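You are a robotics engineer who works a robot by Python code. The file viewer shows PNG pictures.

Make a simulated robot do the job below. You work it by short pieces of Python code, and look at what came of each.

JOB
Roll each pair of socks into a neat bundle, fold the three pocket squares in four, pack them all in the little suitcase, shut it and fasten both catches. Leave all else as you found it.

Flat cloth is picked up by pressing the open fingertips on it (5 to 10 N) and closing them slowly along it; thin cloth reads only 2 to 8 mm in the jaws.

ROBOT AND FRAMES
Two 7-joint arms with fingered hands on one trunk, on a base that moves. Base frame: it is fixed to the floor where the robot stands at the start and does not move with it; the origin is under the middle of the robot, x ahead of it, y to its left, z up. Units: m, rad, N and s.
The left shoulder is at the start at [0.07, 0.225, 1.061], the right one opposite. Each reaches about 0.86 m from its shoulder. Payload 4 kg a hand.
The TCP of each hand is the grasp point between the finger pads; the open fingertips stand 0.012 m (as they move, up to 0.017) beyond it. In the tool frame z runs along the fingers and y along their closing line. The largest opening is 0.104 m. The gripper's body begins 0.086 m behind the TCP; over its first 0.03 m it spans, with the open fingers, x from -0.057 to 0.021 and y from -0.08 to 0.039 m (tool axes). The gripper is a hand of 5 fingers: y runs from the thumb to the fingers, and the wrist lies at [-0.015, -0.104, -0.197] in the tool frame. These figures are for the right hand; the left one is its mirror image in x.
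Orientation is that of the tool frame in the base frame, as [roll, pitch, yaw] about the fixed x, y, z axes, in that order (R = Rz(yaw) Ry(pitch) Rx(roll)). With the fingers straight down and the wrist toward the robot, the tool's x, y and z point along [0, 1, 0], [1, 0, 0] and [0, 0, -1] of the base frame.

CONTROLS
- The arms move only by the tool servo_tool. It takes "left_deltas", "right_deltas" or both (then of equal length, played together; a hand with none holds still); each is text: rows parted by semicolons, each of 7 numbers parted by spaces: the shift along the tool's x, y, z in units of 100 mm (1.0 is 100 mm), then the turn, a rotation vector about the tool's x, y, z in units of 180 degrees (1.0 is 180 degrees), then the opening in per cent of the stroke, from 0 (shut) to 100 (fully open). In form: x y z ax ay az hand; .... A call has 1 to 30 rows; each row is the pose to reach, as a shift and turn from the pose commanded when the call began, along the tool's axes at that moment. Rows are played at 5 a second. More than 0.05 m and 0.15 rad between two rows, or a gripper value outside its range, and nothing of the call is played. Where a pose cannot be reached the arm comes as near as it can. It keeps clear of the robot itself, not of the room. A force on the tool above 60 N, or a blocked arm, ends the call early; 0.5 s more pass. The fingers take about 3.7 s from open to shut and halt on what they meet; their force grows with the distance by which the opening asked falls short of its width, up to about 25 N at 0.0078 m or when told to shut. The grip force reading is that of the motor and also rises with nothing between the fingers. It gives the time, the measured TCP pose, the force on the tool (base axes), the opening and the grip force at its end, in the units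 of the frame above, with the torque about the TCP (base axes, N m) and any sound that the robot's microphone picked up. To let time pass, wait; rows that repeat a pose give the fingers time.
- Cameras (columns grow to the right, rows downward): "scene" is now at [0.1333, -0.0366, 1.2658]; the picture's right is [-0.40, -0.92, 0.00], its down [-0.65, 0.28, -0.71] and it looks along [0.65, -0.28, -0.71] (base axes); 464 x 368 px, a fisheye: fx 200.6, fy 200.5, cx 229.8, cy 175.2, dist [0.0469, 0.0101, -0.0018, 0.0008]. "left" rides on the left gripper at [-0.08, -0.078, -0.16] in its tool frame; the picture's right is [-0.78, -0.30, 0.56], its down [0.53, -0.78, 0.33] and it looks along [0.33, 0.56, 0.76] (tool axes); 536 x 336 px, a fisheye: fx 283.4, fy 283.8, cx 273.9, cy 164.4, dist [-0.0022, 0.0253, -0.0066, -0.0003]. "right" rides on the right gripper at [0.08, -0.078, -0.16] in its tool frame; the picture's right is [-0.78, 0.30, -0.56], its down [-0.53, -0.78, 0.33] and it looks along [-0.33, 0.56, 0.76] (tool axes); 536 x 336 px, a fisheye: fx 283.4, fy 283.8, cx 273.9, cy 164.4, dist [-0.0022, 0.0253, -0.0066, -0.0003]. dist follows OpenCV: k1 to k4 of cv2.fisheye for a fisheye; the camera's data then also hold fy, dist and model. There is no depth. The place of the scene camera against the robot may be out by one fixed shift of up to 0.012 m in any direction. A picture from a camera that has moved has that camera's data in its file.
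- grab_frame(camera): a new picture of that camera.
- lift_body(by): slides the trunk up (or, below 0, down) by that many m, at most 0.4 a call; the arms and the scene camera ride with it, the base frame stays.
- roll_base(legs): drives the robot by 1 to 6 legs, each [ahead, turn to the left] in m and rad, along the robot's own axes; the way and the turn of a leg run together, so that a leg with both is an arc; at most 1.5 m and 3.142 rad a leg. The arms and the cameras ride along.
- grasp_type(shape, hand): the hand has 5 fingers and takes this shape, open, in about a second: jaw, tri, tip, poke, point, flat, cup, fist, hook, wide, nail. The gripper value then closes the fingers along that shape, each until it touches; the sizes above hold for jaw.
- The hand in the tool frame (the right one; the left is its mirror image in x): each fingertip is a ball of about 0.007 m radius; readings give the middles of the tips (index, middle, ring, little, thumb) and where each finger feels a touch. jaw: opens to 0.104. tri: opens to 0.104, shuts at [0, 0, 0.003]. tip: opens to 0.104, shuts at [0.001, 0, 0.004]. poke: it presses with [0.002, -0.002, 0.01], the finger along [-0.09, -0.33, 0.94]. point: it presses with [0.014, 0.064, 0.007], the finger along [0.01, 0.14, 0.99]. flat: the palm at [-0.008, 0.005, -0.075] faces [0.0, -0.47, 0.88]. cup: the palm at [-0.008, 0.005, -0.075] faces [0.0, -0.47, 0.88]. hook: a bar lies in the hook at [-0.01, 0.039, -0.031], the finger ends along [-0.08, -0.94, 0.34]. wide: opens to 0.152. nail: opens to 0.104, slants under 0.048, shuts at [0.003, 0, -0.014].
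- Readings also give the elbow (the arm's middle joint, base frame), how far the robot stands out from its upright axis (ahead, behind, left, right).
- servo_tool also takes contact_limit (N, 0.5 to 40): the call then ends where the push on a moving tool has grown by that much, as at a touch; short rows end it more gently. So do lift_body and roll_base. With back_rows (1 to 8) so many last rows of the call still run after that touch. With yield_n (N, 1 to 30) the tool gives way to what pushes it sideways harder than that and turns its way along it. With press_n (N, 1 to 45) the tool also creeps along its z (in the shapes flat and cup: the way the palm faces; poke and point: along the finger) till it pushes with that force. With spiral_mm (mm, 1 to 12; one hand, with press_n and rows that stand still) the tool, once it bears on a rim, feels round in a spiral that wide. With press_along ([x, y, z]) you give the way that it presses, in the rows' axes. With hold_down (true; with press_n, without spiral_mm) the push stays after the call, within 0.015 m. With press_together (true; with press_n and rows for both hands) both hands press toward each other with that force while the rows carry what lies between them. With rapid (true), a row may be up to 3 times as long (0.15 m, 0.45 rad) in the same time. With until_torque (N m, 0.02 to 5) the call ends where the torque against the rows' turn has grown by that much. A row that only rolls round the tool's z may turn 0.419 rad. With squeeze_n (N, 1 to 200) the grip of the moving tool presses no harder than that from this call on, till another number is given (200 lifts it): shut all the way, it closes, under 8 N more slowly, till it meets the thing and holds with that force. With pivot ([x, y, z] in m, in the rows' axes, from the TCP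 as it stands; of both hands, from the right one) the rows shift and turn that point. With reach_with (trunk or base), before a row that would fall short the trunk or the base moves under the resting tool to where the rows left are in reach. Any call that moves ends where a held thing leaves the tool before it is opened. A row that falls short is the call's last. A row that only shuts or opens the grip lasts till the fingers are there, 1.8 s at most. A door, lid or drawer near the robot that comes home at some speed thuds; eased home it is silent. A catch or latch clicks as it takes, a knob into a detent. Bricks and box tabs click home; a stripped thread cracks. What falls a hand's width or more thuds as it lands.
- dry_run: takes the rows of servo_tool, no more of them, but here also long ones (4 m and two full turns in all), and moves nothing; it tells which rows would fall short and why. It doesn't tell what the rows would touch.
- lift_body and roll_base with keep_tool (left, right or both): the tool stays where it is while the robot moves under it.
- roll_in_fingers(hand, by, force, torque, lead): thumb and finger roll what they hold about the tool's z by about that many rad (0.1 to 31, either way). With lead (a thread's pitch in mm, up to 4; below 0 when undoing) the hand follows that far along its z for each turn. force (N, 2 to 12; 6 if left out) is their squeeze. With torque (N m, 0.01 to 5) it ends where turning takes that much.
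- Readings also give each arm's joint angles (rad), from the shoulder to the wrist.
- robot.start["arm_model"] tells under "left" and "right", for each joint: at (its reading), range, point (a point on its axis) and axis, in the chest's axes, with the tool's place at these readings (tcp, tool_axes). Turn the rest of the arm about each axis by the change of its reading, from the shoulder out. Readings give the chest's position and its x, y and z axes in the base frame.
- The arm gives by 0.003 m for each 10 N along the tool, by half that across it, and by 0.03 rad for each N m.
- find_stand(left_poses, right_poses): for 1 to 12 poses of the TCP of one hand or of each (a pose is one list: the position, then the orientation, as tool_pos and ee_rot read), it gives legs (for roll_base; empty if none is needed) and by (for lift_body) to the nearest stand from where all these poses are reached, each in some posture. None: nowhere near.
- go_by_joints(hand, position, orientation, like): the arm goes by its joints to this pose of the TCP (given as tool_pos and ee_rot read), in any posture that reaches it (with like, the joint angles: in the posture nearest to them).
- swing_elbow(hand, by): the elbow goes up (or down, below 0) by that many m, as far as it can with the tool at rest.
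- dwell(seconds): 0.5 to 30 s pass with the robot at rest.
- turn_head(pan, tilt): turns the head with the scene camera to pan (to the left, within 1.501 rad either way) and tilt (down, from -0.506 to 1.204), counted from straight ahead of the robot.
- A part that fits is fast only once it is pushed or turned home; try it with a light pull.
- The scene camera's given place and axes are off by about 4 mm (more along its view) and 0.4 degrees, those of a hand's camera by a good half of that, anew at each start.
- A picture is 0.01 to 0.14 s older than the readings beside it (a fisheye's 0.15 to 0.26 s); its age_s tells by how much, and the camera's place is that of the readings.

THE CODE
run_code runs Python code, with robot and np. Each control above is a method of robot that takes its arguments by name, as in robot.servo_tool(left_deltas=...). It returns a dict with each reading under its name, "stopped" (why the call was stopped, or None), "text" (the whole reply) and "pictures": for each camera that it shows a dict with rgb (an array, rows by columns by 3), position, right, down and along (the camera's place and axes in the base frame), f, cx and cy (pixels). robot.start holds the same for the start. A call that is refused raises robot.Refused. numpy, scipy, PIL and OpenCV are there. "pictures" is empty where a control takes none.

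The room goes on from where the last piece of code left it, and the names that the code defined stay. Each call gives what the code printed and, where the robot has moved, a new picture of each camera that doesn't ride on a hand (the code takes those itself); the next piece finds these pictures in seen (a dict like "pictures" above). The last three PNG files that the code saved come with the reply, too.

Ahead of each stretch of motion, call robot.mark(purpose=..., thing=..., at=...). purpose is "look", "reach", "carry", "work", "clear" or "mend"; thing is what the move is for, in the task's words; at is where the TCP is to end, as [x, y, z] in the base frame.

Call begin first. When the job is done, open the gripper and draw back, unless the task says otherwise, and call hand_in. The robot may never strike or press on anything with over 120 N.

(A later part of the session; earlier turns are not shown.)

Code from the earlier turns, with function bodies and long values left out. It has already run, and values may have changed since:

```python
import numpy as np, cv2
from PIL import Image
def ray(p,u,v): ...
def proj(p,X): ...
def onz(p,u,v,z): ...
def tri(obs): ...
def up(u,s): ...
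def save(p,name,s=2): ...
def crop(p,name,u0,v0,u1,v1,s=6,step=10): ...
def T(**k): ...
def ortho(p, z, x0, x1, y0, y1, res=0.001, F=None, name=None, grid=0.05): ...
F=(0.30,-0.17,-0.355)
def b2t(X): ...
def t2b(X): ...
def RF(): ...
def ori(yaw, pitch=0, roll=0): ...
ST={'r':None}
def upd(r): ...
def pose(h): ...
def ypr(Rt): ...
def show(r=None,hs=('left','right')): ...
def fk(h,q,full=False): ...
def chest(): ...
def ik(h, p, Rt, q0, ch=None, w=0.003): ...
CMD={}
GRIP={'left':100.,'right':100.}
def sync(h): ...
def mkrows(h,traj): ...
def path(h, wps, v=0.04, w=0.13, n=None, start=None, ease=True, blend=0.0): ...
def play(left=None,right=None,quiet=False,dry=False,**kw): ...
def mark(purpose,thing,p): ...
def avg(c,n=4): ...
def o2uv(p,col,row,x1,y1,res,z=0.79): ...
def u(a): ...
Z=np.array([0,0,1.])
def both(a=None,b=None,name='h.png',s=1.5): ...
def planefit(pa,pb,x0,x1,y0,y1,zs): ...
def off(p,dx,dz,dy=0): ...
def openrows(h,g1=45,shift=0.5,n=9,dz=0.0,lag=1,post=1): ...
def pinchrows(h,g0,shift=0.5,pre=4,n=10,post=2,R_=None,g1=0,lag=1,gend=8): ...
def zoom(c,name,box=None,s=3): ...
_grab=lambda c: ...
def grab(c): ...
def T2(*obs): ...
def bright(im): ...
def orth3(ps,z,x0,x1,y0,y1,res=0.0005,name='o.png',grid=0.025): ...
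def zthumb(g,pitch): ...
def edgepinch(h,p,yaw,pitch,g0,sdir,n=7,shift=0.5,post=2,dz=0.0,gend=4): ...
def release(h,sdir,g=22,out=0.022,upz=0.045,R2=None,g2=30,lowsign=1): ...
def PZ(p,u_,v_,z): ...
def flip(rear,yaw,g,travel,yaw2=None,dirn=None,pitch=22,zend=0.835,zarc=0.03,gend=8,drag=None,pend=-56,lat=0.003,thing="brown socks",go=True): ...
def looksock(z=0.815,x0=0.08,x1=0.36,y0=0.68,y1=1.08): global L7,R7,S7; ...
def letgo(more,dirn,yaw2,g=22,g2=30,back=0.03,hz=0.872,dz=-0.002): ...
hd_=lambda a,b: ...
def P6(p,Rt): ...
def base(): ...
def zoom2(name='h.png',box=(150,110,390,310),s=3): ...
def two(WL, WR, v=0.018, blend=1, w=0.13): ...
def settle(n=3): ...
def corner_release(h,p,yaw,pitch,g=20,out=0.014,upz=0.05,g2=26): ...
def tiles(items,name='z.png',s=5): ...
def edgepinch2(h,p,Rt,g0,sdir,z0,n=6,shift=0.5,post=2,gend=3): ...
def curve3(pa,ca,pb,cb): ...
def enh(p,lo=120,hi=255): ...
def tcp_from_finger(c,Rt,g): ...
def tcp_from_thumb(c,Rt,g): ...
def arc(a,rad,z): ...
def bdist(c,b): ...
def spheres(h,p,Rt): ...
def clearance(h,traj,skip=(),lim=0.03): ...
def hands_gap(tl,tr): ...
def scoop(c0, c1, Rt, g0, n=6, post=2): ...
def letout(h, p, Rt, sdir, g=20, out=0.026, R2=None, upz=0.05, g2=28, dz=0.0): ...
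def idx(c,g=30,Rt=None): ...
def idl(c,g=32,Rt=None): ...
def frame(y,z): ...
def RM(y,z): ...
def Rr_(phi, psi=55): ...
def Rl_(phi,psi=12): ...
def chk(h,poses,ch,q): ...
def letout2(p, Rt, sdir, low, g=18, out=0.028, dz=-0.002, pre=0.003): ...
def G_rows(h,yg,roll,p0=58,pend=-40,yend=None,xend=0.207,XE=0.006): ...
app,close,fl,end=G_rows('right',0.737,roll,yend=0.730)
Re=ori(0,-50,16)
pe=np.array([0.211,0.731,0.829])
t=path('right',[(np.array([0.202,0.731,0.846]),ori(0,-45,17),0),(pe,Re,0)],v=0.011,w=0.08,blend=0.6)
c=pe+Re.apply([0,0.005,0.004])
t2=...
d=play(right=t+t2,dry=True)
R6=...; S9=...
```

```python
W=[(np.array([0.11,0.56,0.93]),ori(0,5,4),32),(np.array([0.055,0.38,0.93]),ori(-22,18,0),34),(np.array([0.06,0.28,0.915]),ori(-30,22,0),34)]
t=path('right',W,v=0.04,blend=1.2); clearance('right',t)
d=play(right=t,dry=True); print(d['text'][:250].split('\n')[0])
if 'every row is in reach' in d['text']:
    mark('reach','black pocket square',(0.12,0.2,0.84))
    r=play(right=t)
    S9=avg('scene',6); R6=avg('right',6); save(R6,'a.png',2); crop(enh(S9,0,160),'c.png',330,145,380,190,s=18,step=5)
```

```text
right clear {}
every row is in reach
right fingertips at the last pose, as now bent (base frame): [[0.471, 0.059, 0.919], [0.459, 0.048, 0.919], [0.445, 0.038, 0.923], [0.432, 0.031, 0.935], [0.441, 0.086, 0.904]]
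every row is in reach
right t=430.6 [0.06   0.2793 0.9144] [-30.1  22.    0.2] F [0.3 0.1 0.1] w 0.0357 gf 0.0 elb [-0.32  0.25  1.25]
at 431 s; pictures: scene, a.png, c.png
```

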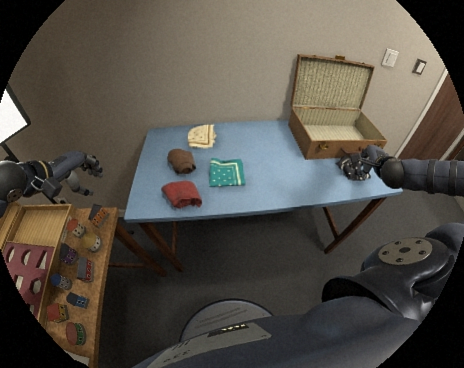

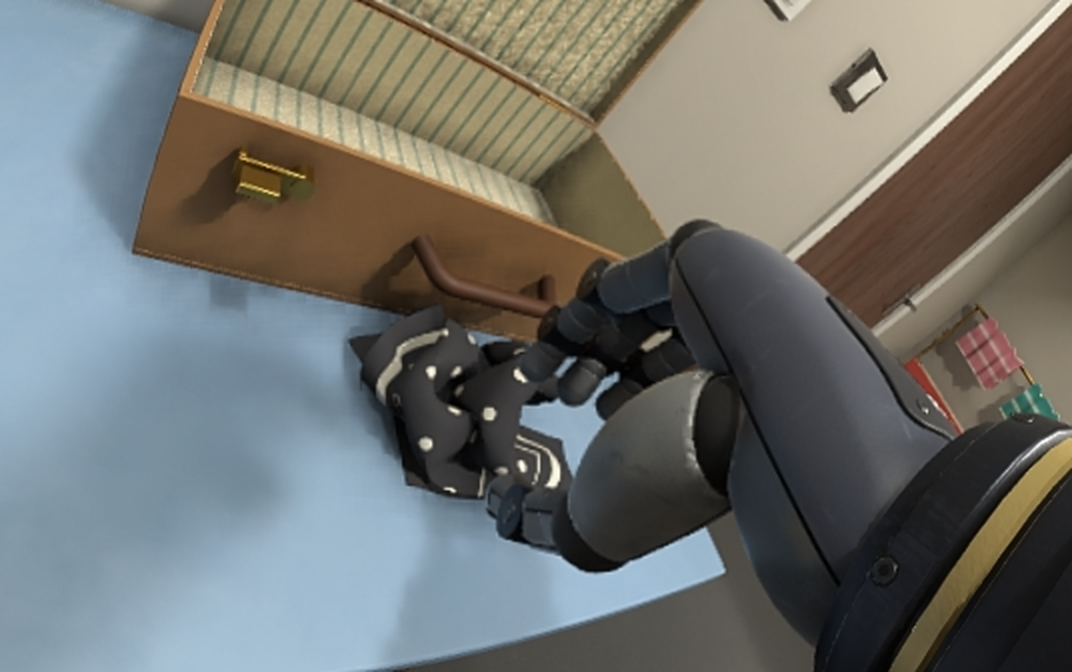

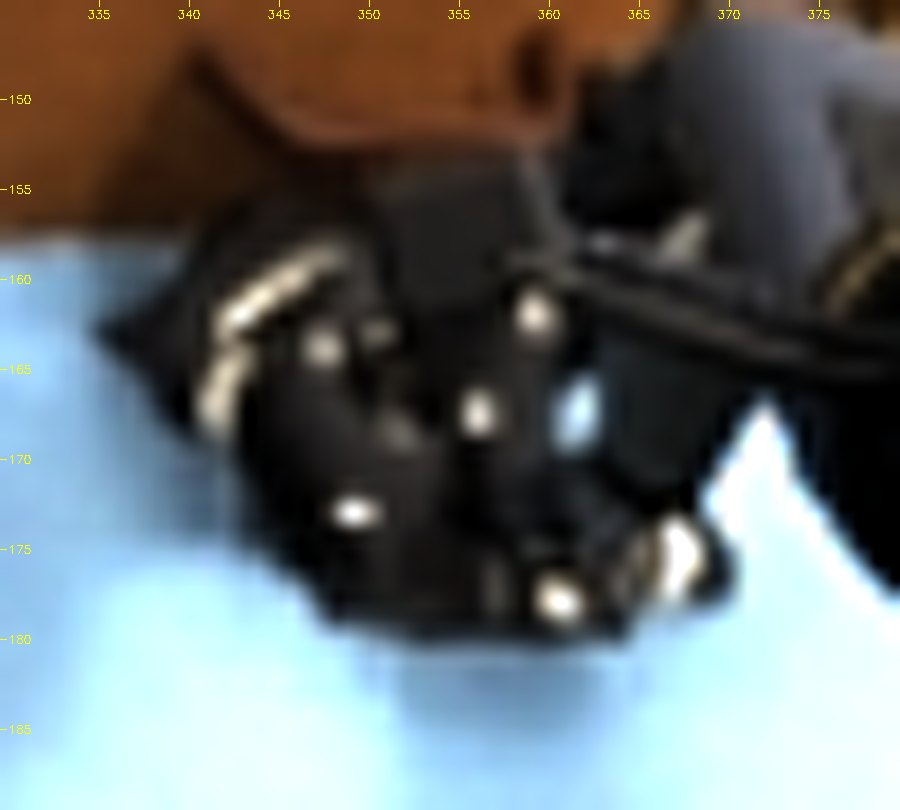

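```python
def gam(p,hi=110,g=0.9):
    q=dict(p); q['rgb']=(np.clip(p['rgb'].astype(float)/hi,0,1)**g*255).astype(np.uint8); return q
Rk1=avg('right',10)
crop(gam(Rk1),'a.png',165,140,300,265,s=8,step=10); crop(Rk1,'b.png',105,65,170,115,s=14,step=5)
for a,b in [((213,222),(349.2,173)),((244.5,207),(356,167.5)),((260,187),(359,162)),((215.5,186),(347.5,164)),((260.5,233),(360.5,178)),((174,170),(334.5,163))]:
    T2((Rk1,*a),(S9,*b))
```

```text
[0.1088 0.2566 0.8215] [0.0007 0.0007]
[0.1139 0.2314 0.8458] [0.0009 0.0009]
[0.1417 0.199  0.8469] [0.001 0.001]
[0.1498 0.2461 0.829 ] [0.0006 0.0006]
[0.1227 0.1491 0.7668] [0.0068 0.0068]
[0.1945 0.2722 0.7913] [0.0004 0.0004]
at 431 s; pictures: a.png, b.png
```

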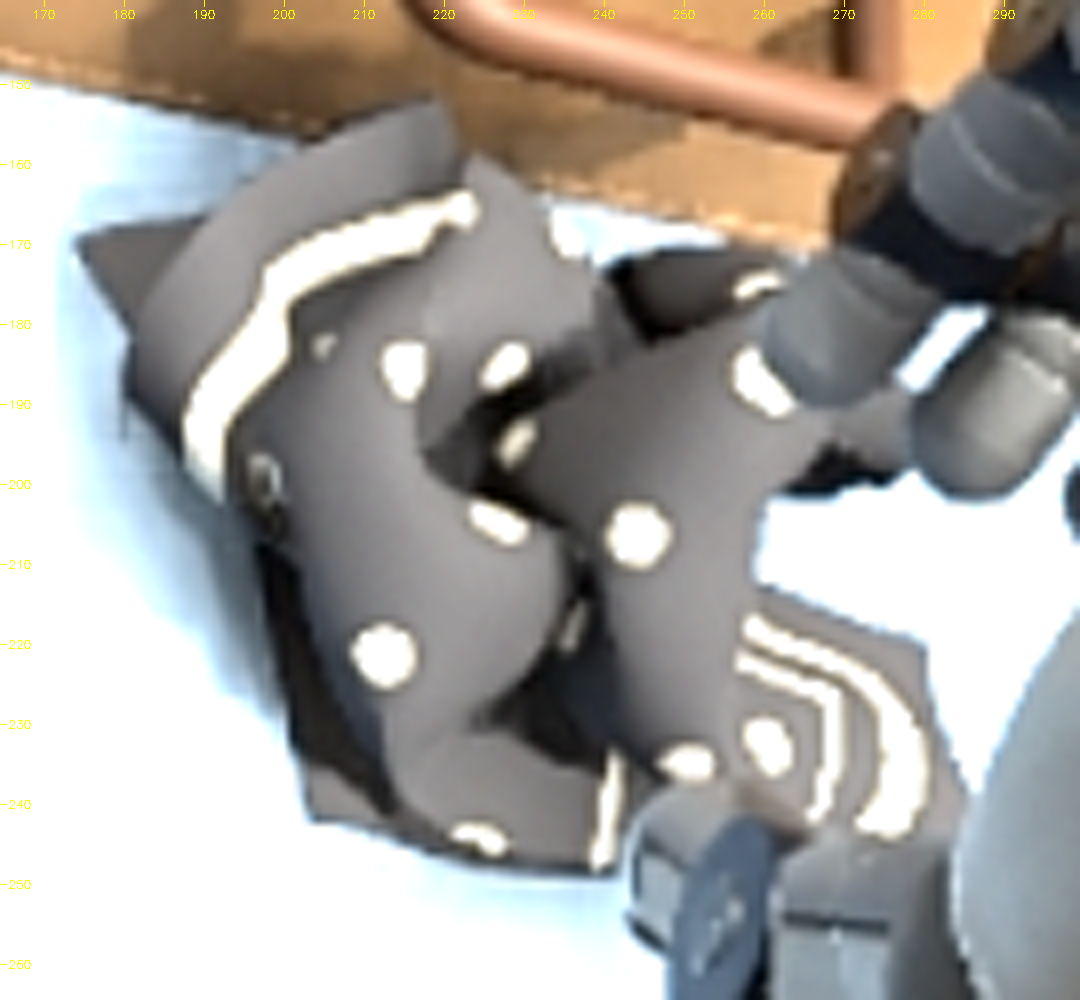

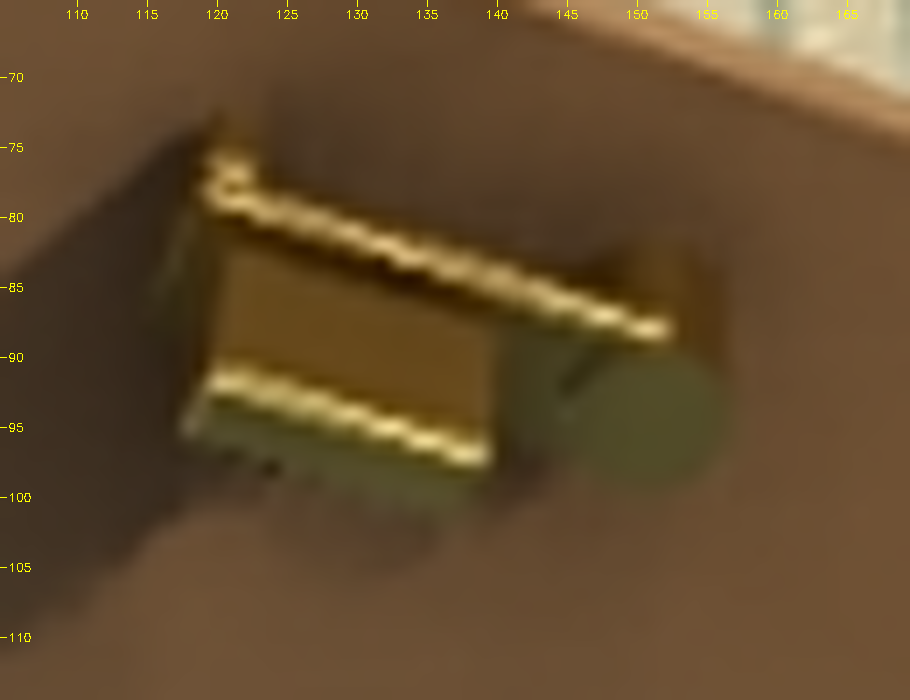

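```python
W=[(np.array([0.095,0.262,0.893]),ori(8,30,0),36)]
t=path('right',W,v=0.03,w=0.13); clearance('right',t)
d=play(right=t,dry=True); print(d['text'][:250].split('\n')[0])
if 'every row is in reach' in d['text']:
    r=play(right=t)
    Rk2=avg('right',10); save(Rk2,'b.png',2); crop(gam(Rk2),'a.png',230,150,400,310,s=6,step=10)
```

```text
right clear {}
every row is in reach
right fingertips at the last pose, as now bent (base frame): [[0.503, 0.044, 0.901], [0.5, 0.027, 0.901], [0.495, 0.011, 0.905], [0.488, -0.002, 0.917], [0.46, 0.046, 0.878]]
every row is in reach
right t=433.1 [0.0955 0.2617 0.8934] [ 7.8 29.9  0.3] F [ 0.7 -1.   1. ] w 0.0382 gf 0.0 elb [-0.39  0.25  1.09]
at 433 s; pictures: scene, b.png, a.png
```

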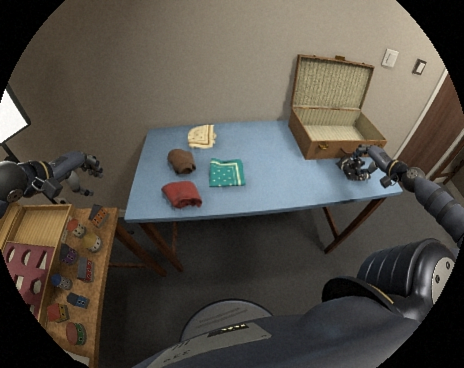

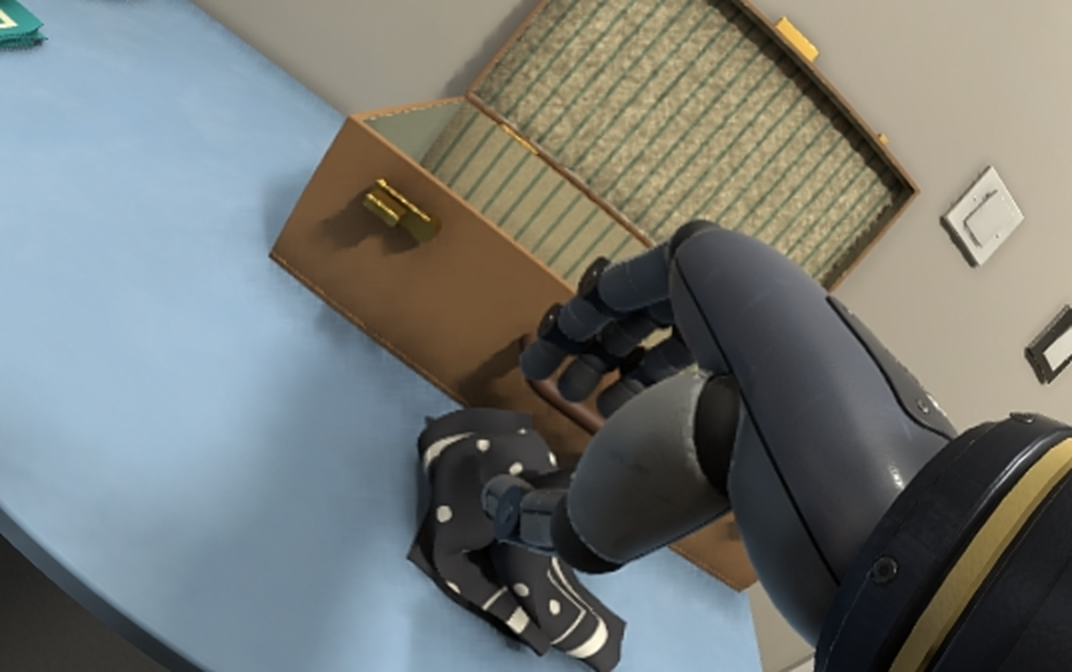

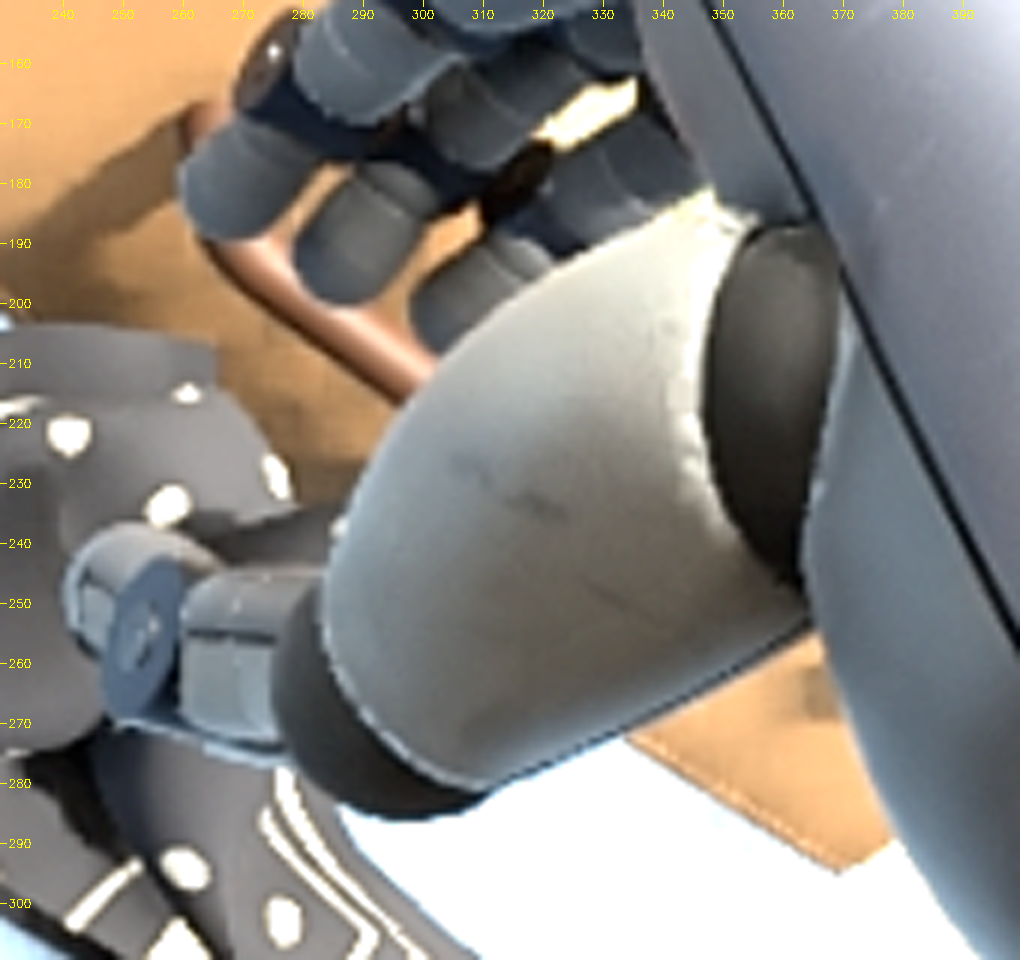

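```python
crop(gam(Rk2),'a.png',195,190,325,336,s=7,step=10)
print('dots'); T2((Rk1,213,222),(Rk2,222,257)); T2((Rk1,215.5,186),(Rk2,241,222)); T2((Rk1,228,185.5),(Rk2,257.5,233.5)); T2((Rk1,260.5,233),(Rk2,277,303)); T2((Rk1,251,235),(Rk2,260,294.5));T2((Rk1,224.5,244),(Rk2,226,293.5))
print('edge'); T2((Rk1,219,152),(Rk2,265.5,207.5))
c=curve3(Rk1,[(210,155),(200,160),(190,167),(184,176),(181,185)],Rk2,[(265.5,207.5),(250,205),(235,203.7),(225,207),(215,212),(209,220),(208,228)])
print('corner on table'); T2((Rk1,174,170),(Rk2,212.5,208.5)); T2((Rk1,203,242),(Rk2,203,278))
print('front corner'); T2((Rk1,280,220.5),(Rk2,313,311.5))
```

```text
dots
[0.1051 0.2602 0.8275] [0.0003 0.0003]
[0.1347 0.261  0.8475] [0.0002 0.0002]
[0.1423 0.2394 0.8417] [0.0002 0.0002]
[0.097  0.1944 0.8209] [0.0004 0.0004]
[0.0904 0.2174 0.8281] [0.0003 0.0003]
[0.0901 0.2385 0.807 ] [0.0002 0.0002]
edge
[0.1927 0.2353 0.839 ] [0.0004 0.0004]
[0.1868 0.2482 0.8362] 0.0001
[0.1787 0.2617 0.8333] 0.0001
[0.1727 0.2716 0.8258] 0.0001
[0.1632 0.2781 0.8204] 0.0001
[0.1562 0.2796 0.813 ] 0.0001
corner on table
[0.1827 0.28   0.8045] [0.0001 0.0001]
[0.0943 0.2618 0.8036] [0.0002 0.0002]
front corner
[0.1242 0.1343 0.8055] [0.0007 0.0007]
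at 433 s; pictures: a.png
```

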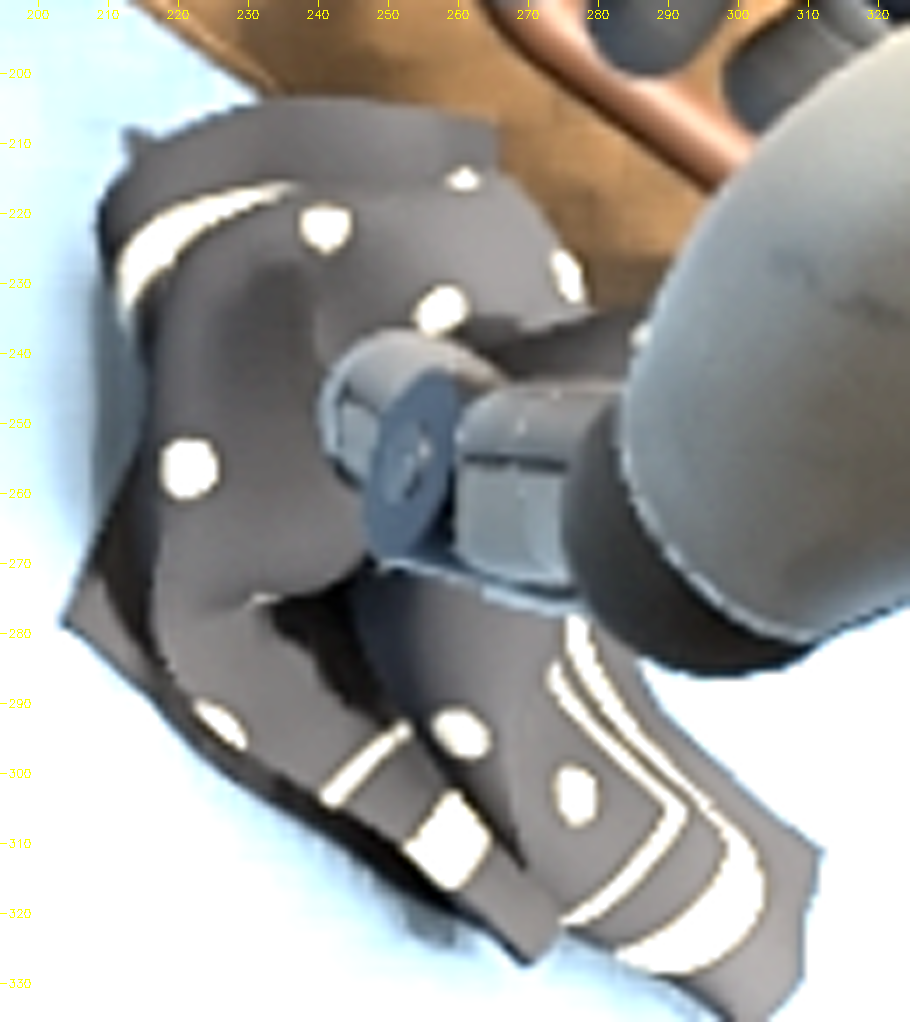

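```python
ims=[ortho(gam(p_,100),0.8025,0.04,0.22,0.10,0.32,0.0003,F=F,grid=0.02) for p_ in (Rk1,Rk2)]
Image.fromarray(np.hstack(ims)).save('o.png')
for uv in [(203,242),(199,220),(197,207),(213,243.5)]: PZ(Rk1,*uv,0.8025)
for uv in [(203,278),(209,264),(215,251),(215,287),(232,303),(250,314)]: PZ(Rk2,*uv,0.8025)
```

```text
[0.0946 0.2613 0.8025]
[0.1207 0.2595 0.8025]
[0.1371 0.2581 0.8025]
[0.0929 0.2494 0.8025]
[0.0954 0.2613 0.8025]
[0.1135 0.2607 0.8025]
[0.1322 0.2596 0.8025]
[0.0936 0.2483 0.8025]
[0.0874 0.2287 0.8025]
[0.086  0.2089 0.8025]
at 433 s; pictures: o.png
```

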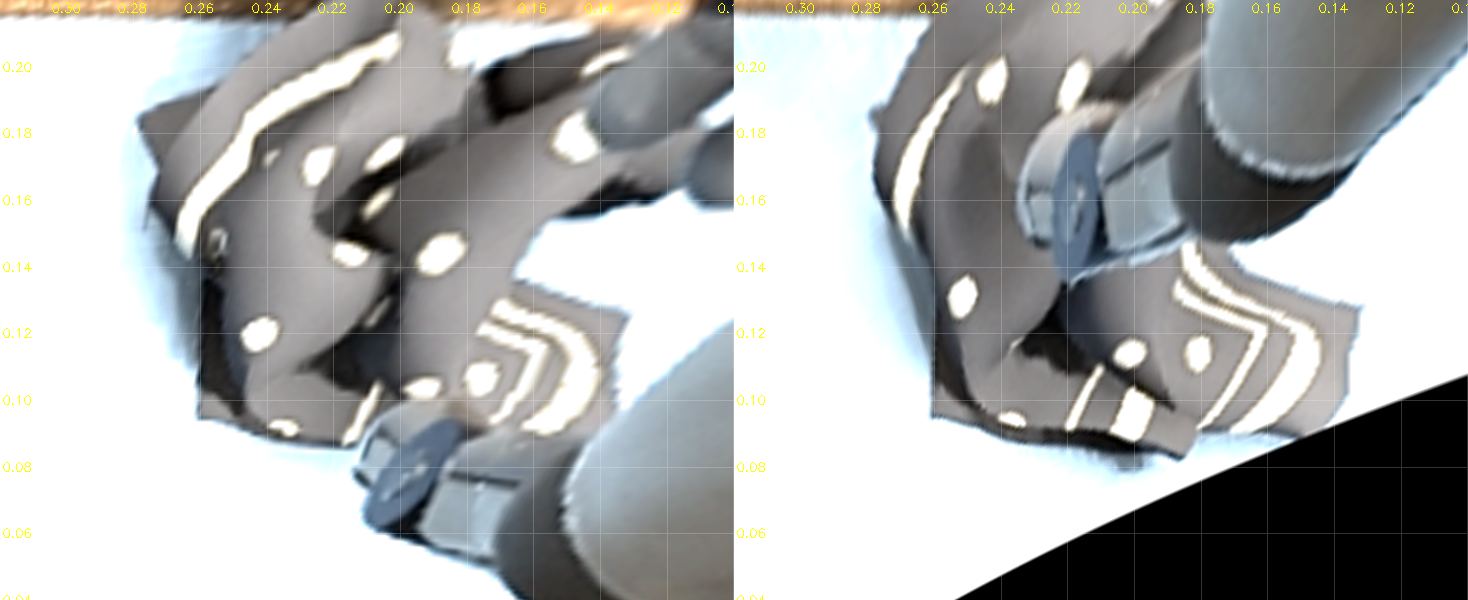

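```python
Rr=ori(-35,47); g=52
c1=np.array([0.1025,0.2555,0.8092])
W=[(tcp_from_thumb(c1-0.022*u(-35)+0.03*Z,Rr,g),Rr,g),(tcp_from_thumb(c1-0.009*u(-35)+0.006*Z,Rr,g),Rr,g),(tcp_from_thumb(c1+0.002*Z,Rr,g),Rr,g),(tcp_from_thumb(c1,Rr,g),Rr,g)]
t=path('right',W[:1],v=0.03); t+=path('right',W[1:],start=t[-1],v=0.012,blend=0.4)
c2=np.array([0.016,0.305,0.8092]); Rr2=ori(-22,47)
t2=[t[-1]]*3+path('right',[(tcp_from_thumb(c2,Rr2,g),Rr2,g)],start=t[-1],v=0.011)
clearance('right',t+t2); print(len(t),len(t2))
d=play(right=t+t2,dry=True); print(d['text'][:250].split('\n')[0])
if 'every row is in reach' in d['text']:
    r=play(right=t)
    R6=avg('right',4); crop(gam(R6),'a.png',170,150,340,310,s=5,step=10)
```

```text
right clear {}
13 14
every row is in reach
right fingertips at the last pose, as now bent (base frame): [[0.456, 0.087, 0.852], [0.445, 0.074, 0.853], [0.431, 0.063, 0.856], [0.416, 0.057, 0.865], [0.425, 0.106, 0.816]]
every row is in reach
right t=436.1 [0.1202 0.2427 0.8372] [-34.8  47.    0.1] F [0.9 0.8 1.6] w 0.0526 gf 0.1 elb [-0.24  0.25  1.13]
at 436 s; pictures: scene, a.png
```

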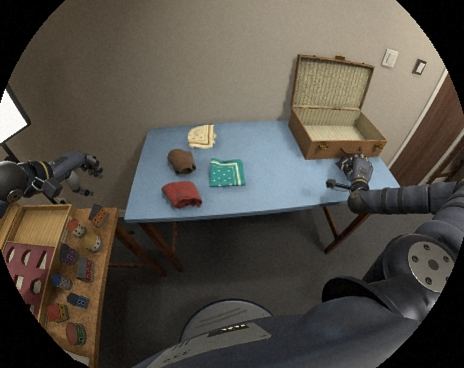

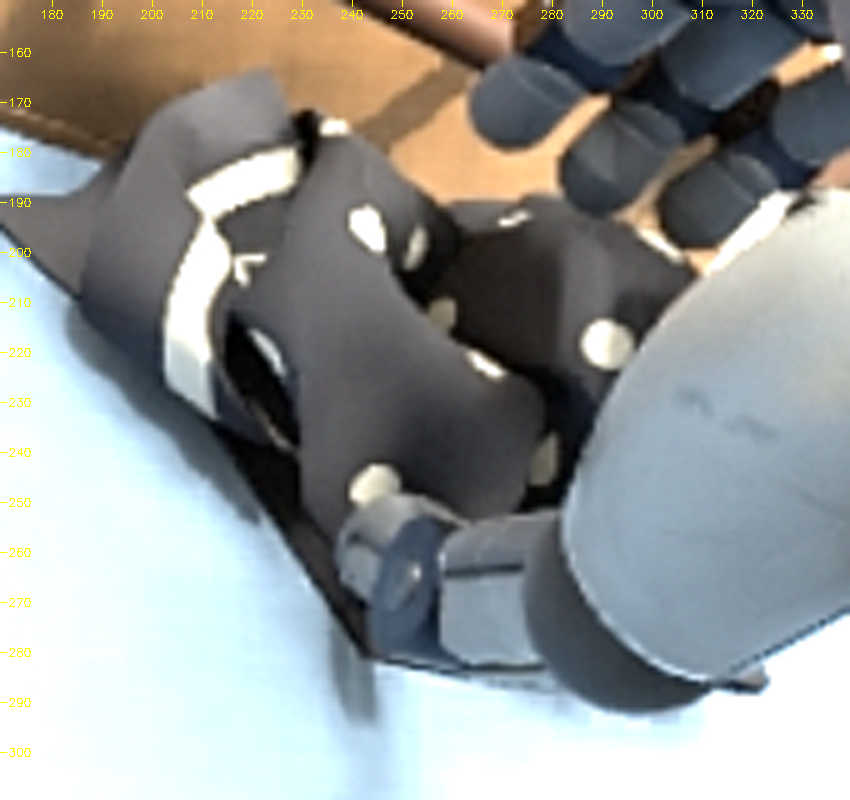

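```python
mark('work','black pocket square, slide corner to the edge',t2[-1][0])
r=play(right=[t[-1]]+t2,press_n=5,press_along=list(Rr.inv().apply([0,0,-1.0])))
p_,R_=pose('right'); print(p_+R_.apply(r['right_fingertips'][4]))
R6=avg('right',4); crop(gam(R6),'a.png',150,130,380,320,s=4,step=10); S9=avg('scene',4); crop(gam(S9),'c.png',320,145,390,215,s=12,step=5)
```

```text
right t=439.6 [0.0372 0.2964 0.8372] [-22.4  47.4   0.3] F [ 4.1 -3.1  7. ] w 0.0557 gf 0.1 elb [-0.29  0.24  1.15]
[0.01669651 0.30455136 0.80965714]
at 440 s; pictures: scene, a.png, c.png
```

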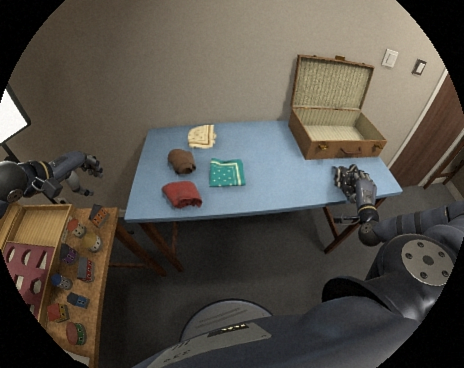

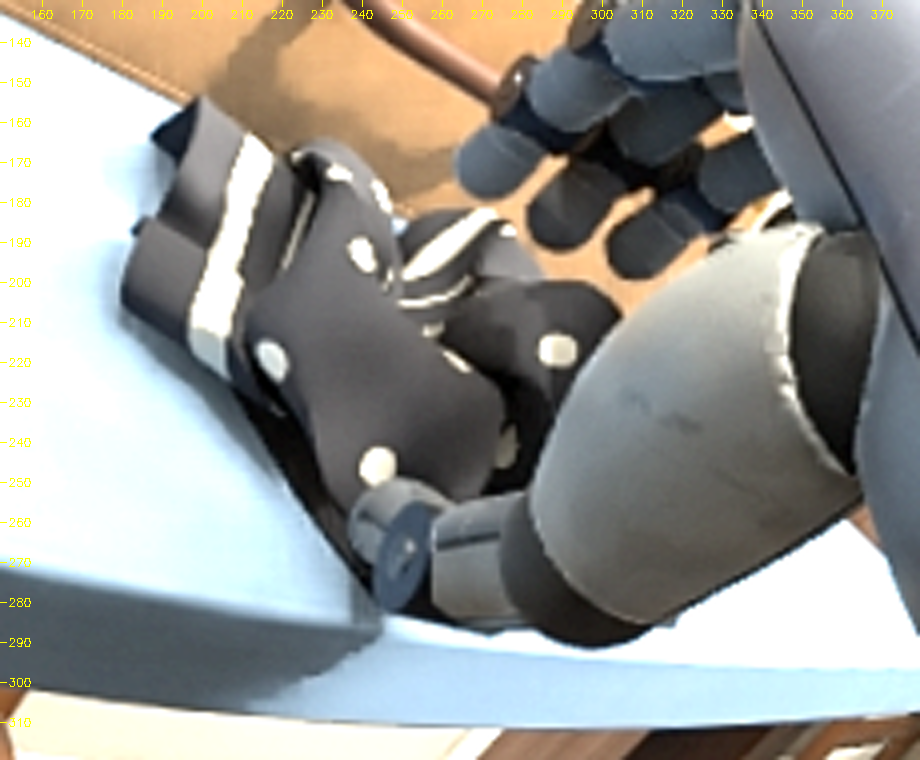

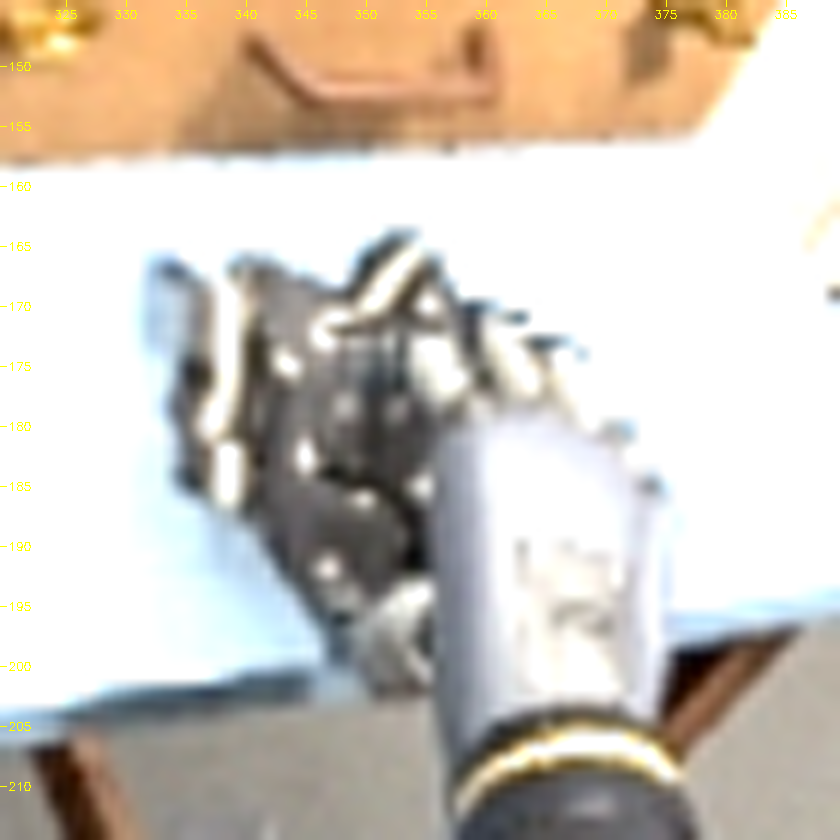

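```python
T_=np.array([0.0170,0.3046,0.8105]); yw=-25
t=[]
for g,pt in [(47,53),(42,58),(37,62),(32,64),(27,64),(22,64),(17,64),(13,62),(12,56),(12,48),(12,40),(12,32),(12,25),(12,18),(12,14)]:
    Rt=ori(yw,pt); t.append((tcp_from_thumb(T_,Rt,min(54,g+3) if g>12 else 13),Rt,g))
t2=[]
for g,pt in [(12,14),(12,14),(17,12),(22,11),(27,10),(32,9),(37,8),(42,7.5),(47,7),(52,6.5),(56,6),(56,6)]:
    Rt=ori(yw,pt); t2.append((tcp_from_thumb(T_-0.0012*Z,Rt,max(12,g-3)),Rt,g))
clearance('right',t+t2)
d=play(right=t+t2,dry=True); print(d['text'][:250].split('\n')[0])
if 'every row is in reach' in d['text']:
    mark('work','black pocket square, uncover the corner',t2[-1][0])
    r=play(right=t)
    r=play(right=t2,press_n=5,press_along=list(ori(yw,14).inv().apply([0,0,-1.0])))
    p_,R_=pose('right'); print([np.round(p_+R_.apply(f),4) for f in r['right_fingertips']])
    R6=avg('right',4); crop(gam(R6),'a.png',150,110,380,320,s=4,step=10); S9=avg('scene',4); crop(gam(S9),'c.png',320,145,390,215,s=12,step=5)
```

```text
right clear {}
every row is in reach
right fingertips at the last pose, as now bent (base frame): [[0.474, 0.066, 0.812], [0.461, 0.054, 0.812], [0.45, 0.041, 0.816], [0.439, 0.031, 0.828], [0.421, 0.11, 0.806]]
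every row is in reach
STOPPED: stopped in row 11 (right hand): the held thing left the tool; the commanded pose is now the measured one
right t=442.3 [0.0238 0.3015 0.8205] [-24.5  43.2  -0.2] F [ 1.3 -1.7 -0.7] w 0.012 gf 4.4 elb [-0.28  0.24  1.15]
Traceback (most recent call last):
  File "code170", line 14, in <module>
    r=play(right=t2,press_n=5,press_along=list(ori(yw,14).inv().apply([0,0,-1.0])))
Refused: row 1 steps farther than a row can; nothing moved
at 442 s; pictures: scene
```

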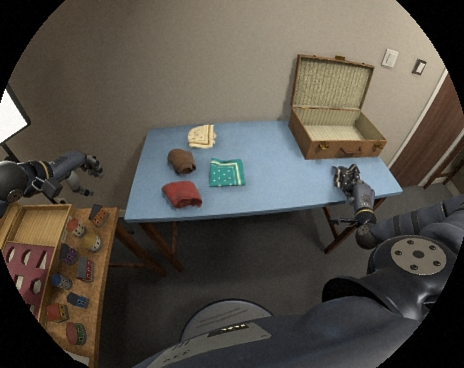

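```python
p_,R_=pose('right'); print([np.round(p_+R_.apply(f),4) for f in ST['r']['right_fingertips']],GRIP)
R6=avg('right',4); crop(gam(R6),'a.png',150,110,380,320,s=4,step=10)
```

```text
[array([0.0351, 0.3041, 0.8249]), array([0.029 , 0.2869, 0.8266]), array([0.0193, 0.2732, 0.8271]), array([0.0067, 0.2621, 0.8378]), array([0.0213, 0.3038, 0.8165])] {'left': 34.0, 'right': 12}
at 442 s; pictures: a.png
```

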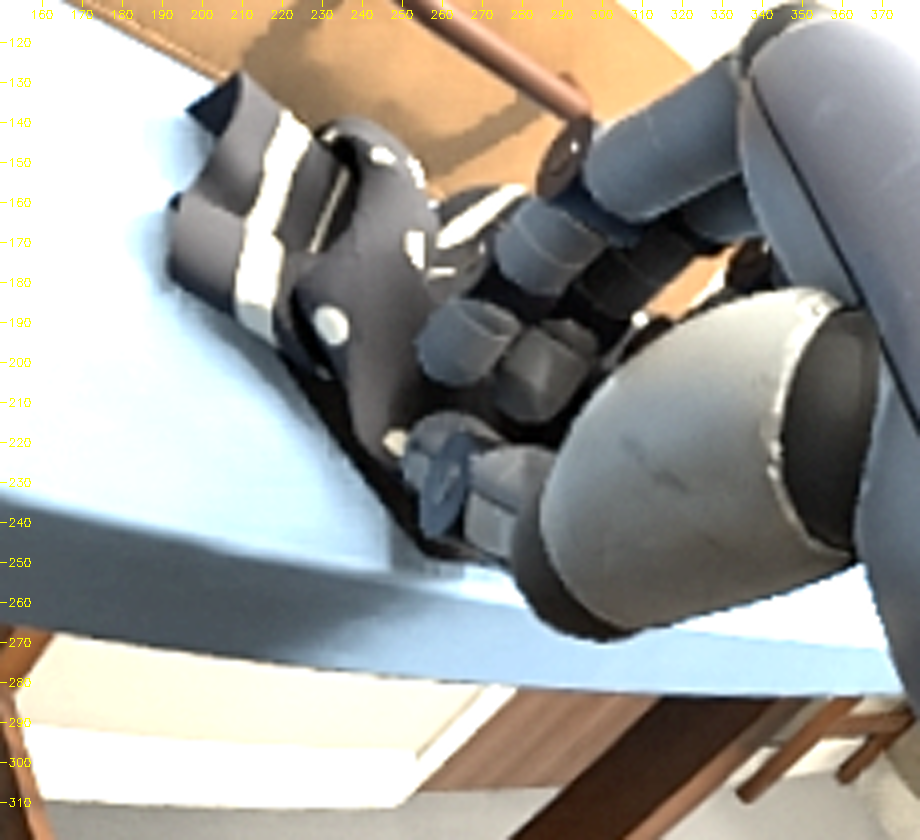

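```python
print(ST['r']['right_fingertips'])
T_=np.array([0.0170,0.3046,0.810])
t=[]
for g,pt,dx,dz in [(17,43,-0.001,0.004),(17,38,-0.002,0.001),(17,31,-0.001,0),(17,24,0,0),(17,18,0,0),(17,14,0,0)]:
    Rt=ori(yw,pt); t.append((tcp_from_thumb(T_+[dx,0,dz],Rt,17),Rt,g))
t2=[]
for g,pt in [(17,14),(17,14),(22,11.5),(27,10),(32,9),(37,8),(42,7.5),(47,7),(52,6.5),(57,6),(60,5.5),(60,5.5)]:
    Rt=ori(yw,pt); t2.append((tcp_from_thumb(T_-0.0007*Z,Rt,max(17,g-3)),Rt,g))
r=play(right=t)
if not r['stopped']:
    r=play(right=t2,press_n=5,press_along=list(ori(yw,14).inv().apply([0,0,-1.0])))
p_,R_=pose('right'); print([np.round(p_+R_.apply(f),4) for f in r['right_fingertips']])
R6=avg('right',4); crop(gam(R6),'a.png',150,110,380,320,s=4,step=10); S9=avg('scene',4); crop(gam(S9),'c.png',320,145,390,215,s=12,step=5)
```

```text
[[0.0071, 0.0097, 0.003], [-0.0111, 0.012, 0.003], [-0.0276, 0.0101, 0.0005], [-0.043, 0.0124, -0.0119], [0.0011, -0.0051, 0.0007]]
right t=444.1 [0.0311 0.2978 0.8179] [-25.2  14.1   0.1] F [0.4 0.3 2.6] w 0.0192 gf 0.0 elb [-0.31  0.24  1.19]
right t=447.0 [0.0497 0.2898 0.817 ] [-24.9   5.2   0.2] F [0.1 0.7 3.6] w 0.0526 gf 7.5 elb [-0.3   0.24  1.19]
[array([0.0798, 0.2825, 0.8156]), array([0.0761, 0.2649, 0.8169]), array([0.0663, 0.2506, 0.8201]), array([0.0612, 0.2374, 0.8319]), array([0.0199, 0.3034, 0.8113])]
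at 448 s; pictures: scene, a.png, c.png
```

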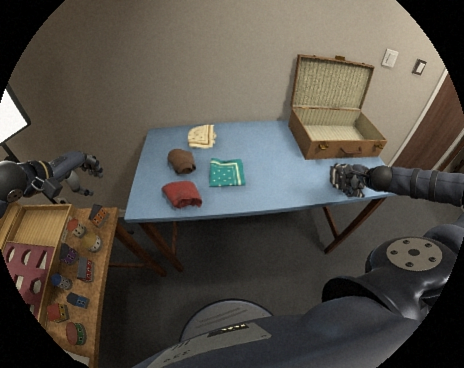

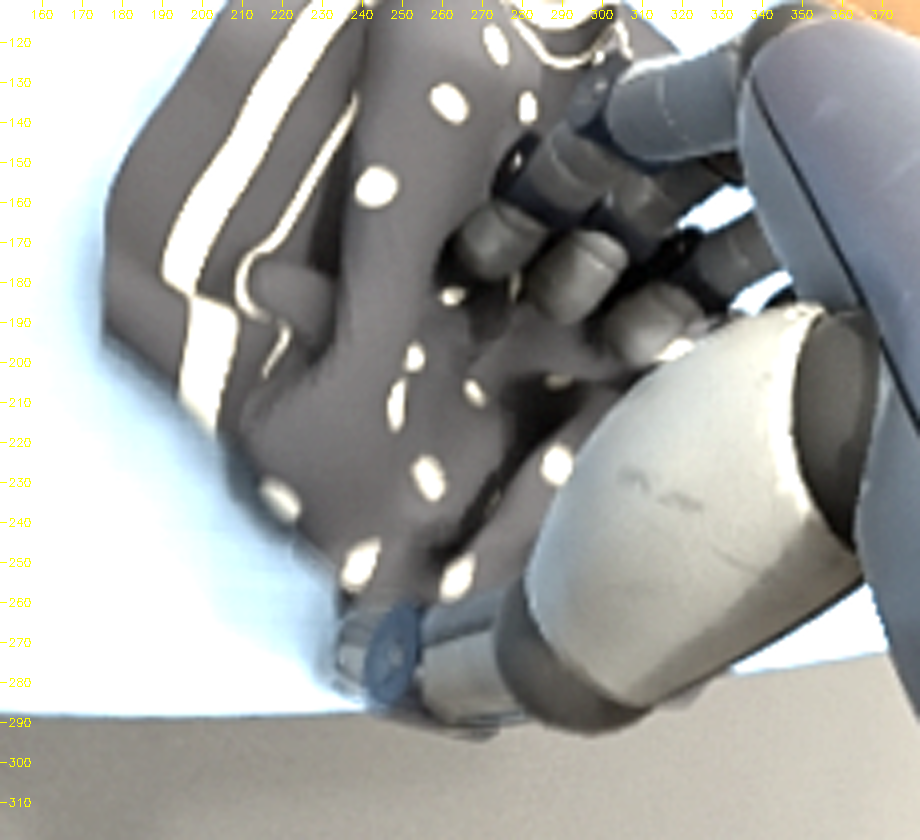

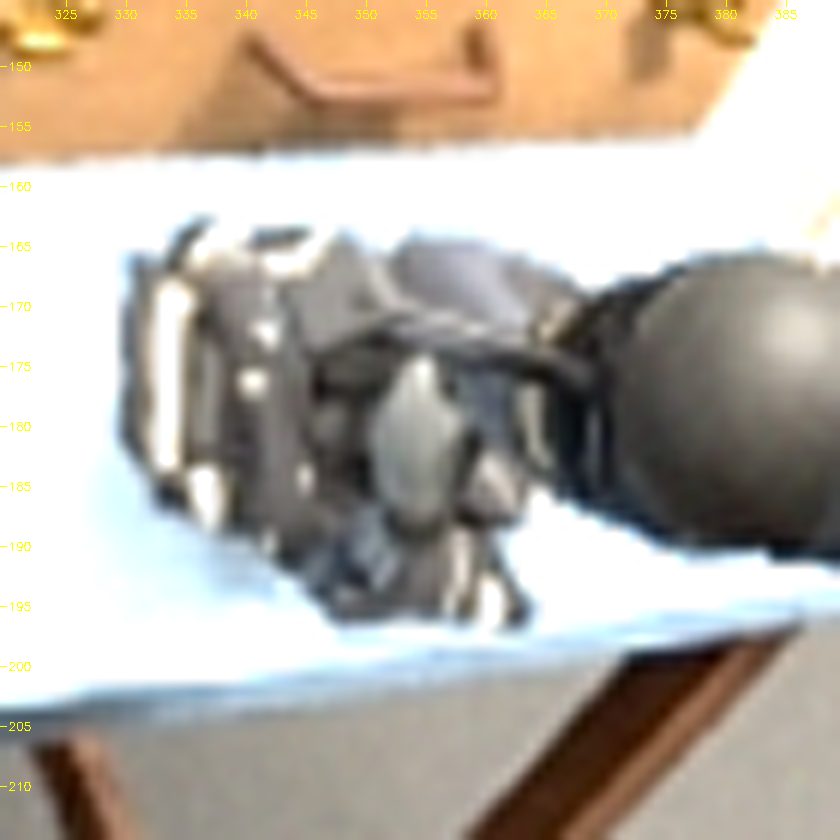

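```python
p_,R_=CMD['right']
t=path('right',[(p_+[0,0,0.03],R_,60),(p_+[-0.03,0.02,0.09],ori(-15,10),45),(np.array([-0.03,0.40,0.98]),ori(10,12,25),36)],v=0.035,blend=1)
mark('clear','black pocket square',t[-1][0])
r=play(right=t)
mark('reach','black pocket square, edge',(0.09,0.33,0.83))
r=robot.roll_base(legs=[[0,-1.0]]); upd(r); sync('left'); sync('right'); show(r); print(base())
r=robot.turn_head(pan=0.12,tilt=0.72); upd(r)
S9=avg('scene',4); L6=avg('left',4); save(L6,'b.png',2)
```

```text
right t=450.5 [-0.0294  0.3997  0.977 ] [ 9.9 12.2 24.8] F [ 2.5 -2.1  1. ] w 0.039 gf 0.1 elb [-0.36  0.31  1.35]
left t=453.5 [0.0631 0.5644 0.9993] [-71.5  12.   -0.1] F [ 0.3 -2.1  0.1] w 0.0355 gf 0.0 elb [0.06 1.01 1.14]
right t=453.5 [-0.5233  0.2136  0.9765] [-46.8  12.2  24.8] F [-0.6 -2.7  1.2] w 0.039 gf 0.0 elb [-0.78  0.44  1.35]
[-0.4513  0.7684 -0.74  ]
at 455 s; pictures: scene, b.png
```

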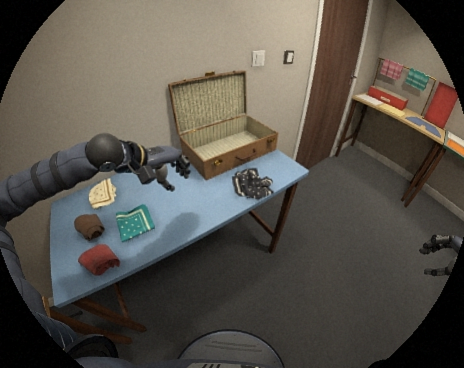

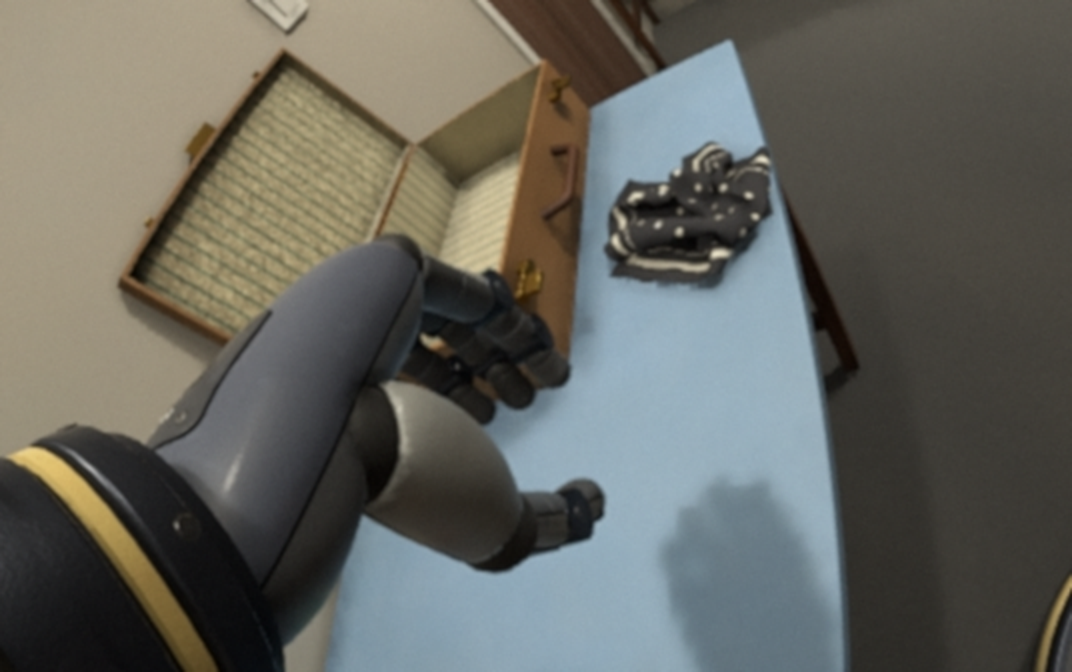

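```python
La_=L6
tl=path('left',[(np.array([0.075,0.47,0.92]),ori(-78,24),34),(np.array([0.09,0.40,0.862]),ori(-84,34),34)],v=0.025,blend=1)
tr=path('right',[(np.array([-0.33,0.22,0.98]),ori(-30,8,50),34),(np.array([-0.15,0.30,0.98]),ori(-25,3,70),34)],n=max(len(tl),11),blend=1)
tl+=[tl[-1]]*(len(tr)-len(tl))
clearance('left',tl); clearance('right',tr); hands_gap(tl,tr)
d=play(left=tl,right=tr,dry=True); print(d['text'][:250].split('\n')[0])
if 'every row is in reach' in d['text']:
    r=play(left=tl,right=tr)
    L6=avg('left',8); R6=avg('right',6); S9=avg('scene',4); crop(gam(L6),'b.png',240,100,400,260,s=6,step=10); save(R6,'a.png',2)
```

```text
left clear {}
right clear {}
gap (np.float64(0.217), 'knI', 'tcp', 10)
every row is in reach
left fingertips at the last pose, as now bent (base frame): [[0.512, 0.153, 0.873], [0.528, 0.149, 0.873], [0.545, 0.146, 0.877], [0.561, 0.147, 0.888], [0.528, 0.192, 0.846]]
right fingertips at the last pose, as now bent (base frame): [[0.285, 0.15, 0.986], [0.282, 0.145, 0.97], [0.276, 0.137, 0.955], [0.267, 0.124, 0.946], [0.246, 0.185, 0.978]]
every row is in reach
left t=458.0 [0.0899 0.4003 0.8621] [-84.   33.7   0.2] F [ 0.3 -2.2 -0.4] w 0.0353 gf 0.0 elb [0.07 0.9  1.03]
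right t=458.0 [-0.1509  0.3003  0.9798] [-25.    2.9  70.2] F [-0.4 -4.2  2.4] w 0.0359 gf 0.0 elb [-0.56  0.23  1.23]
at 458 s; pictures: scene, b.png, a.png
```

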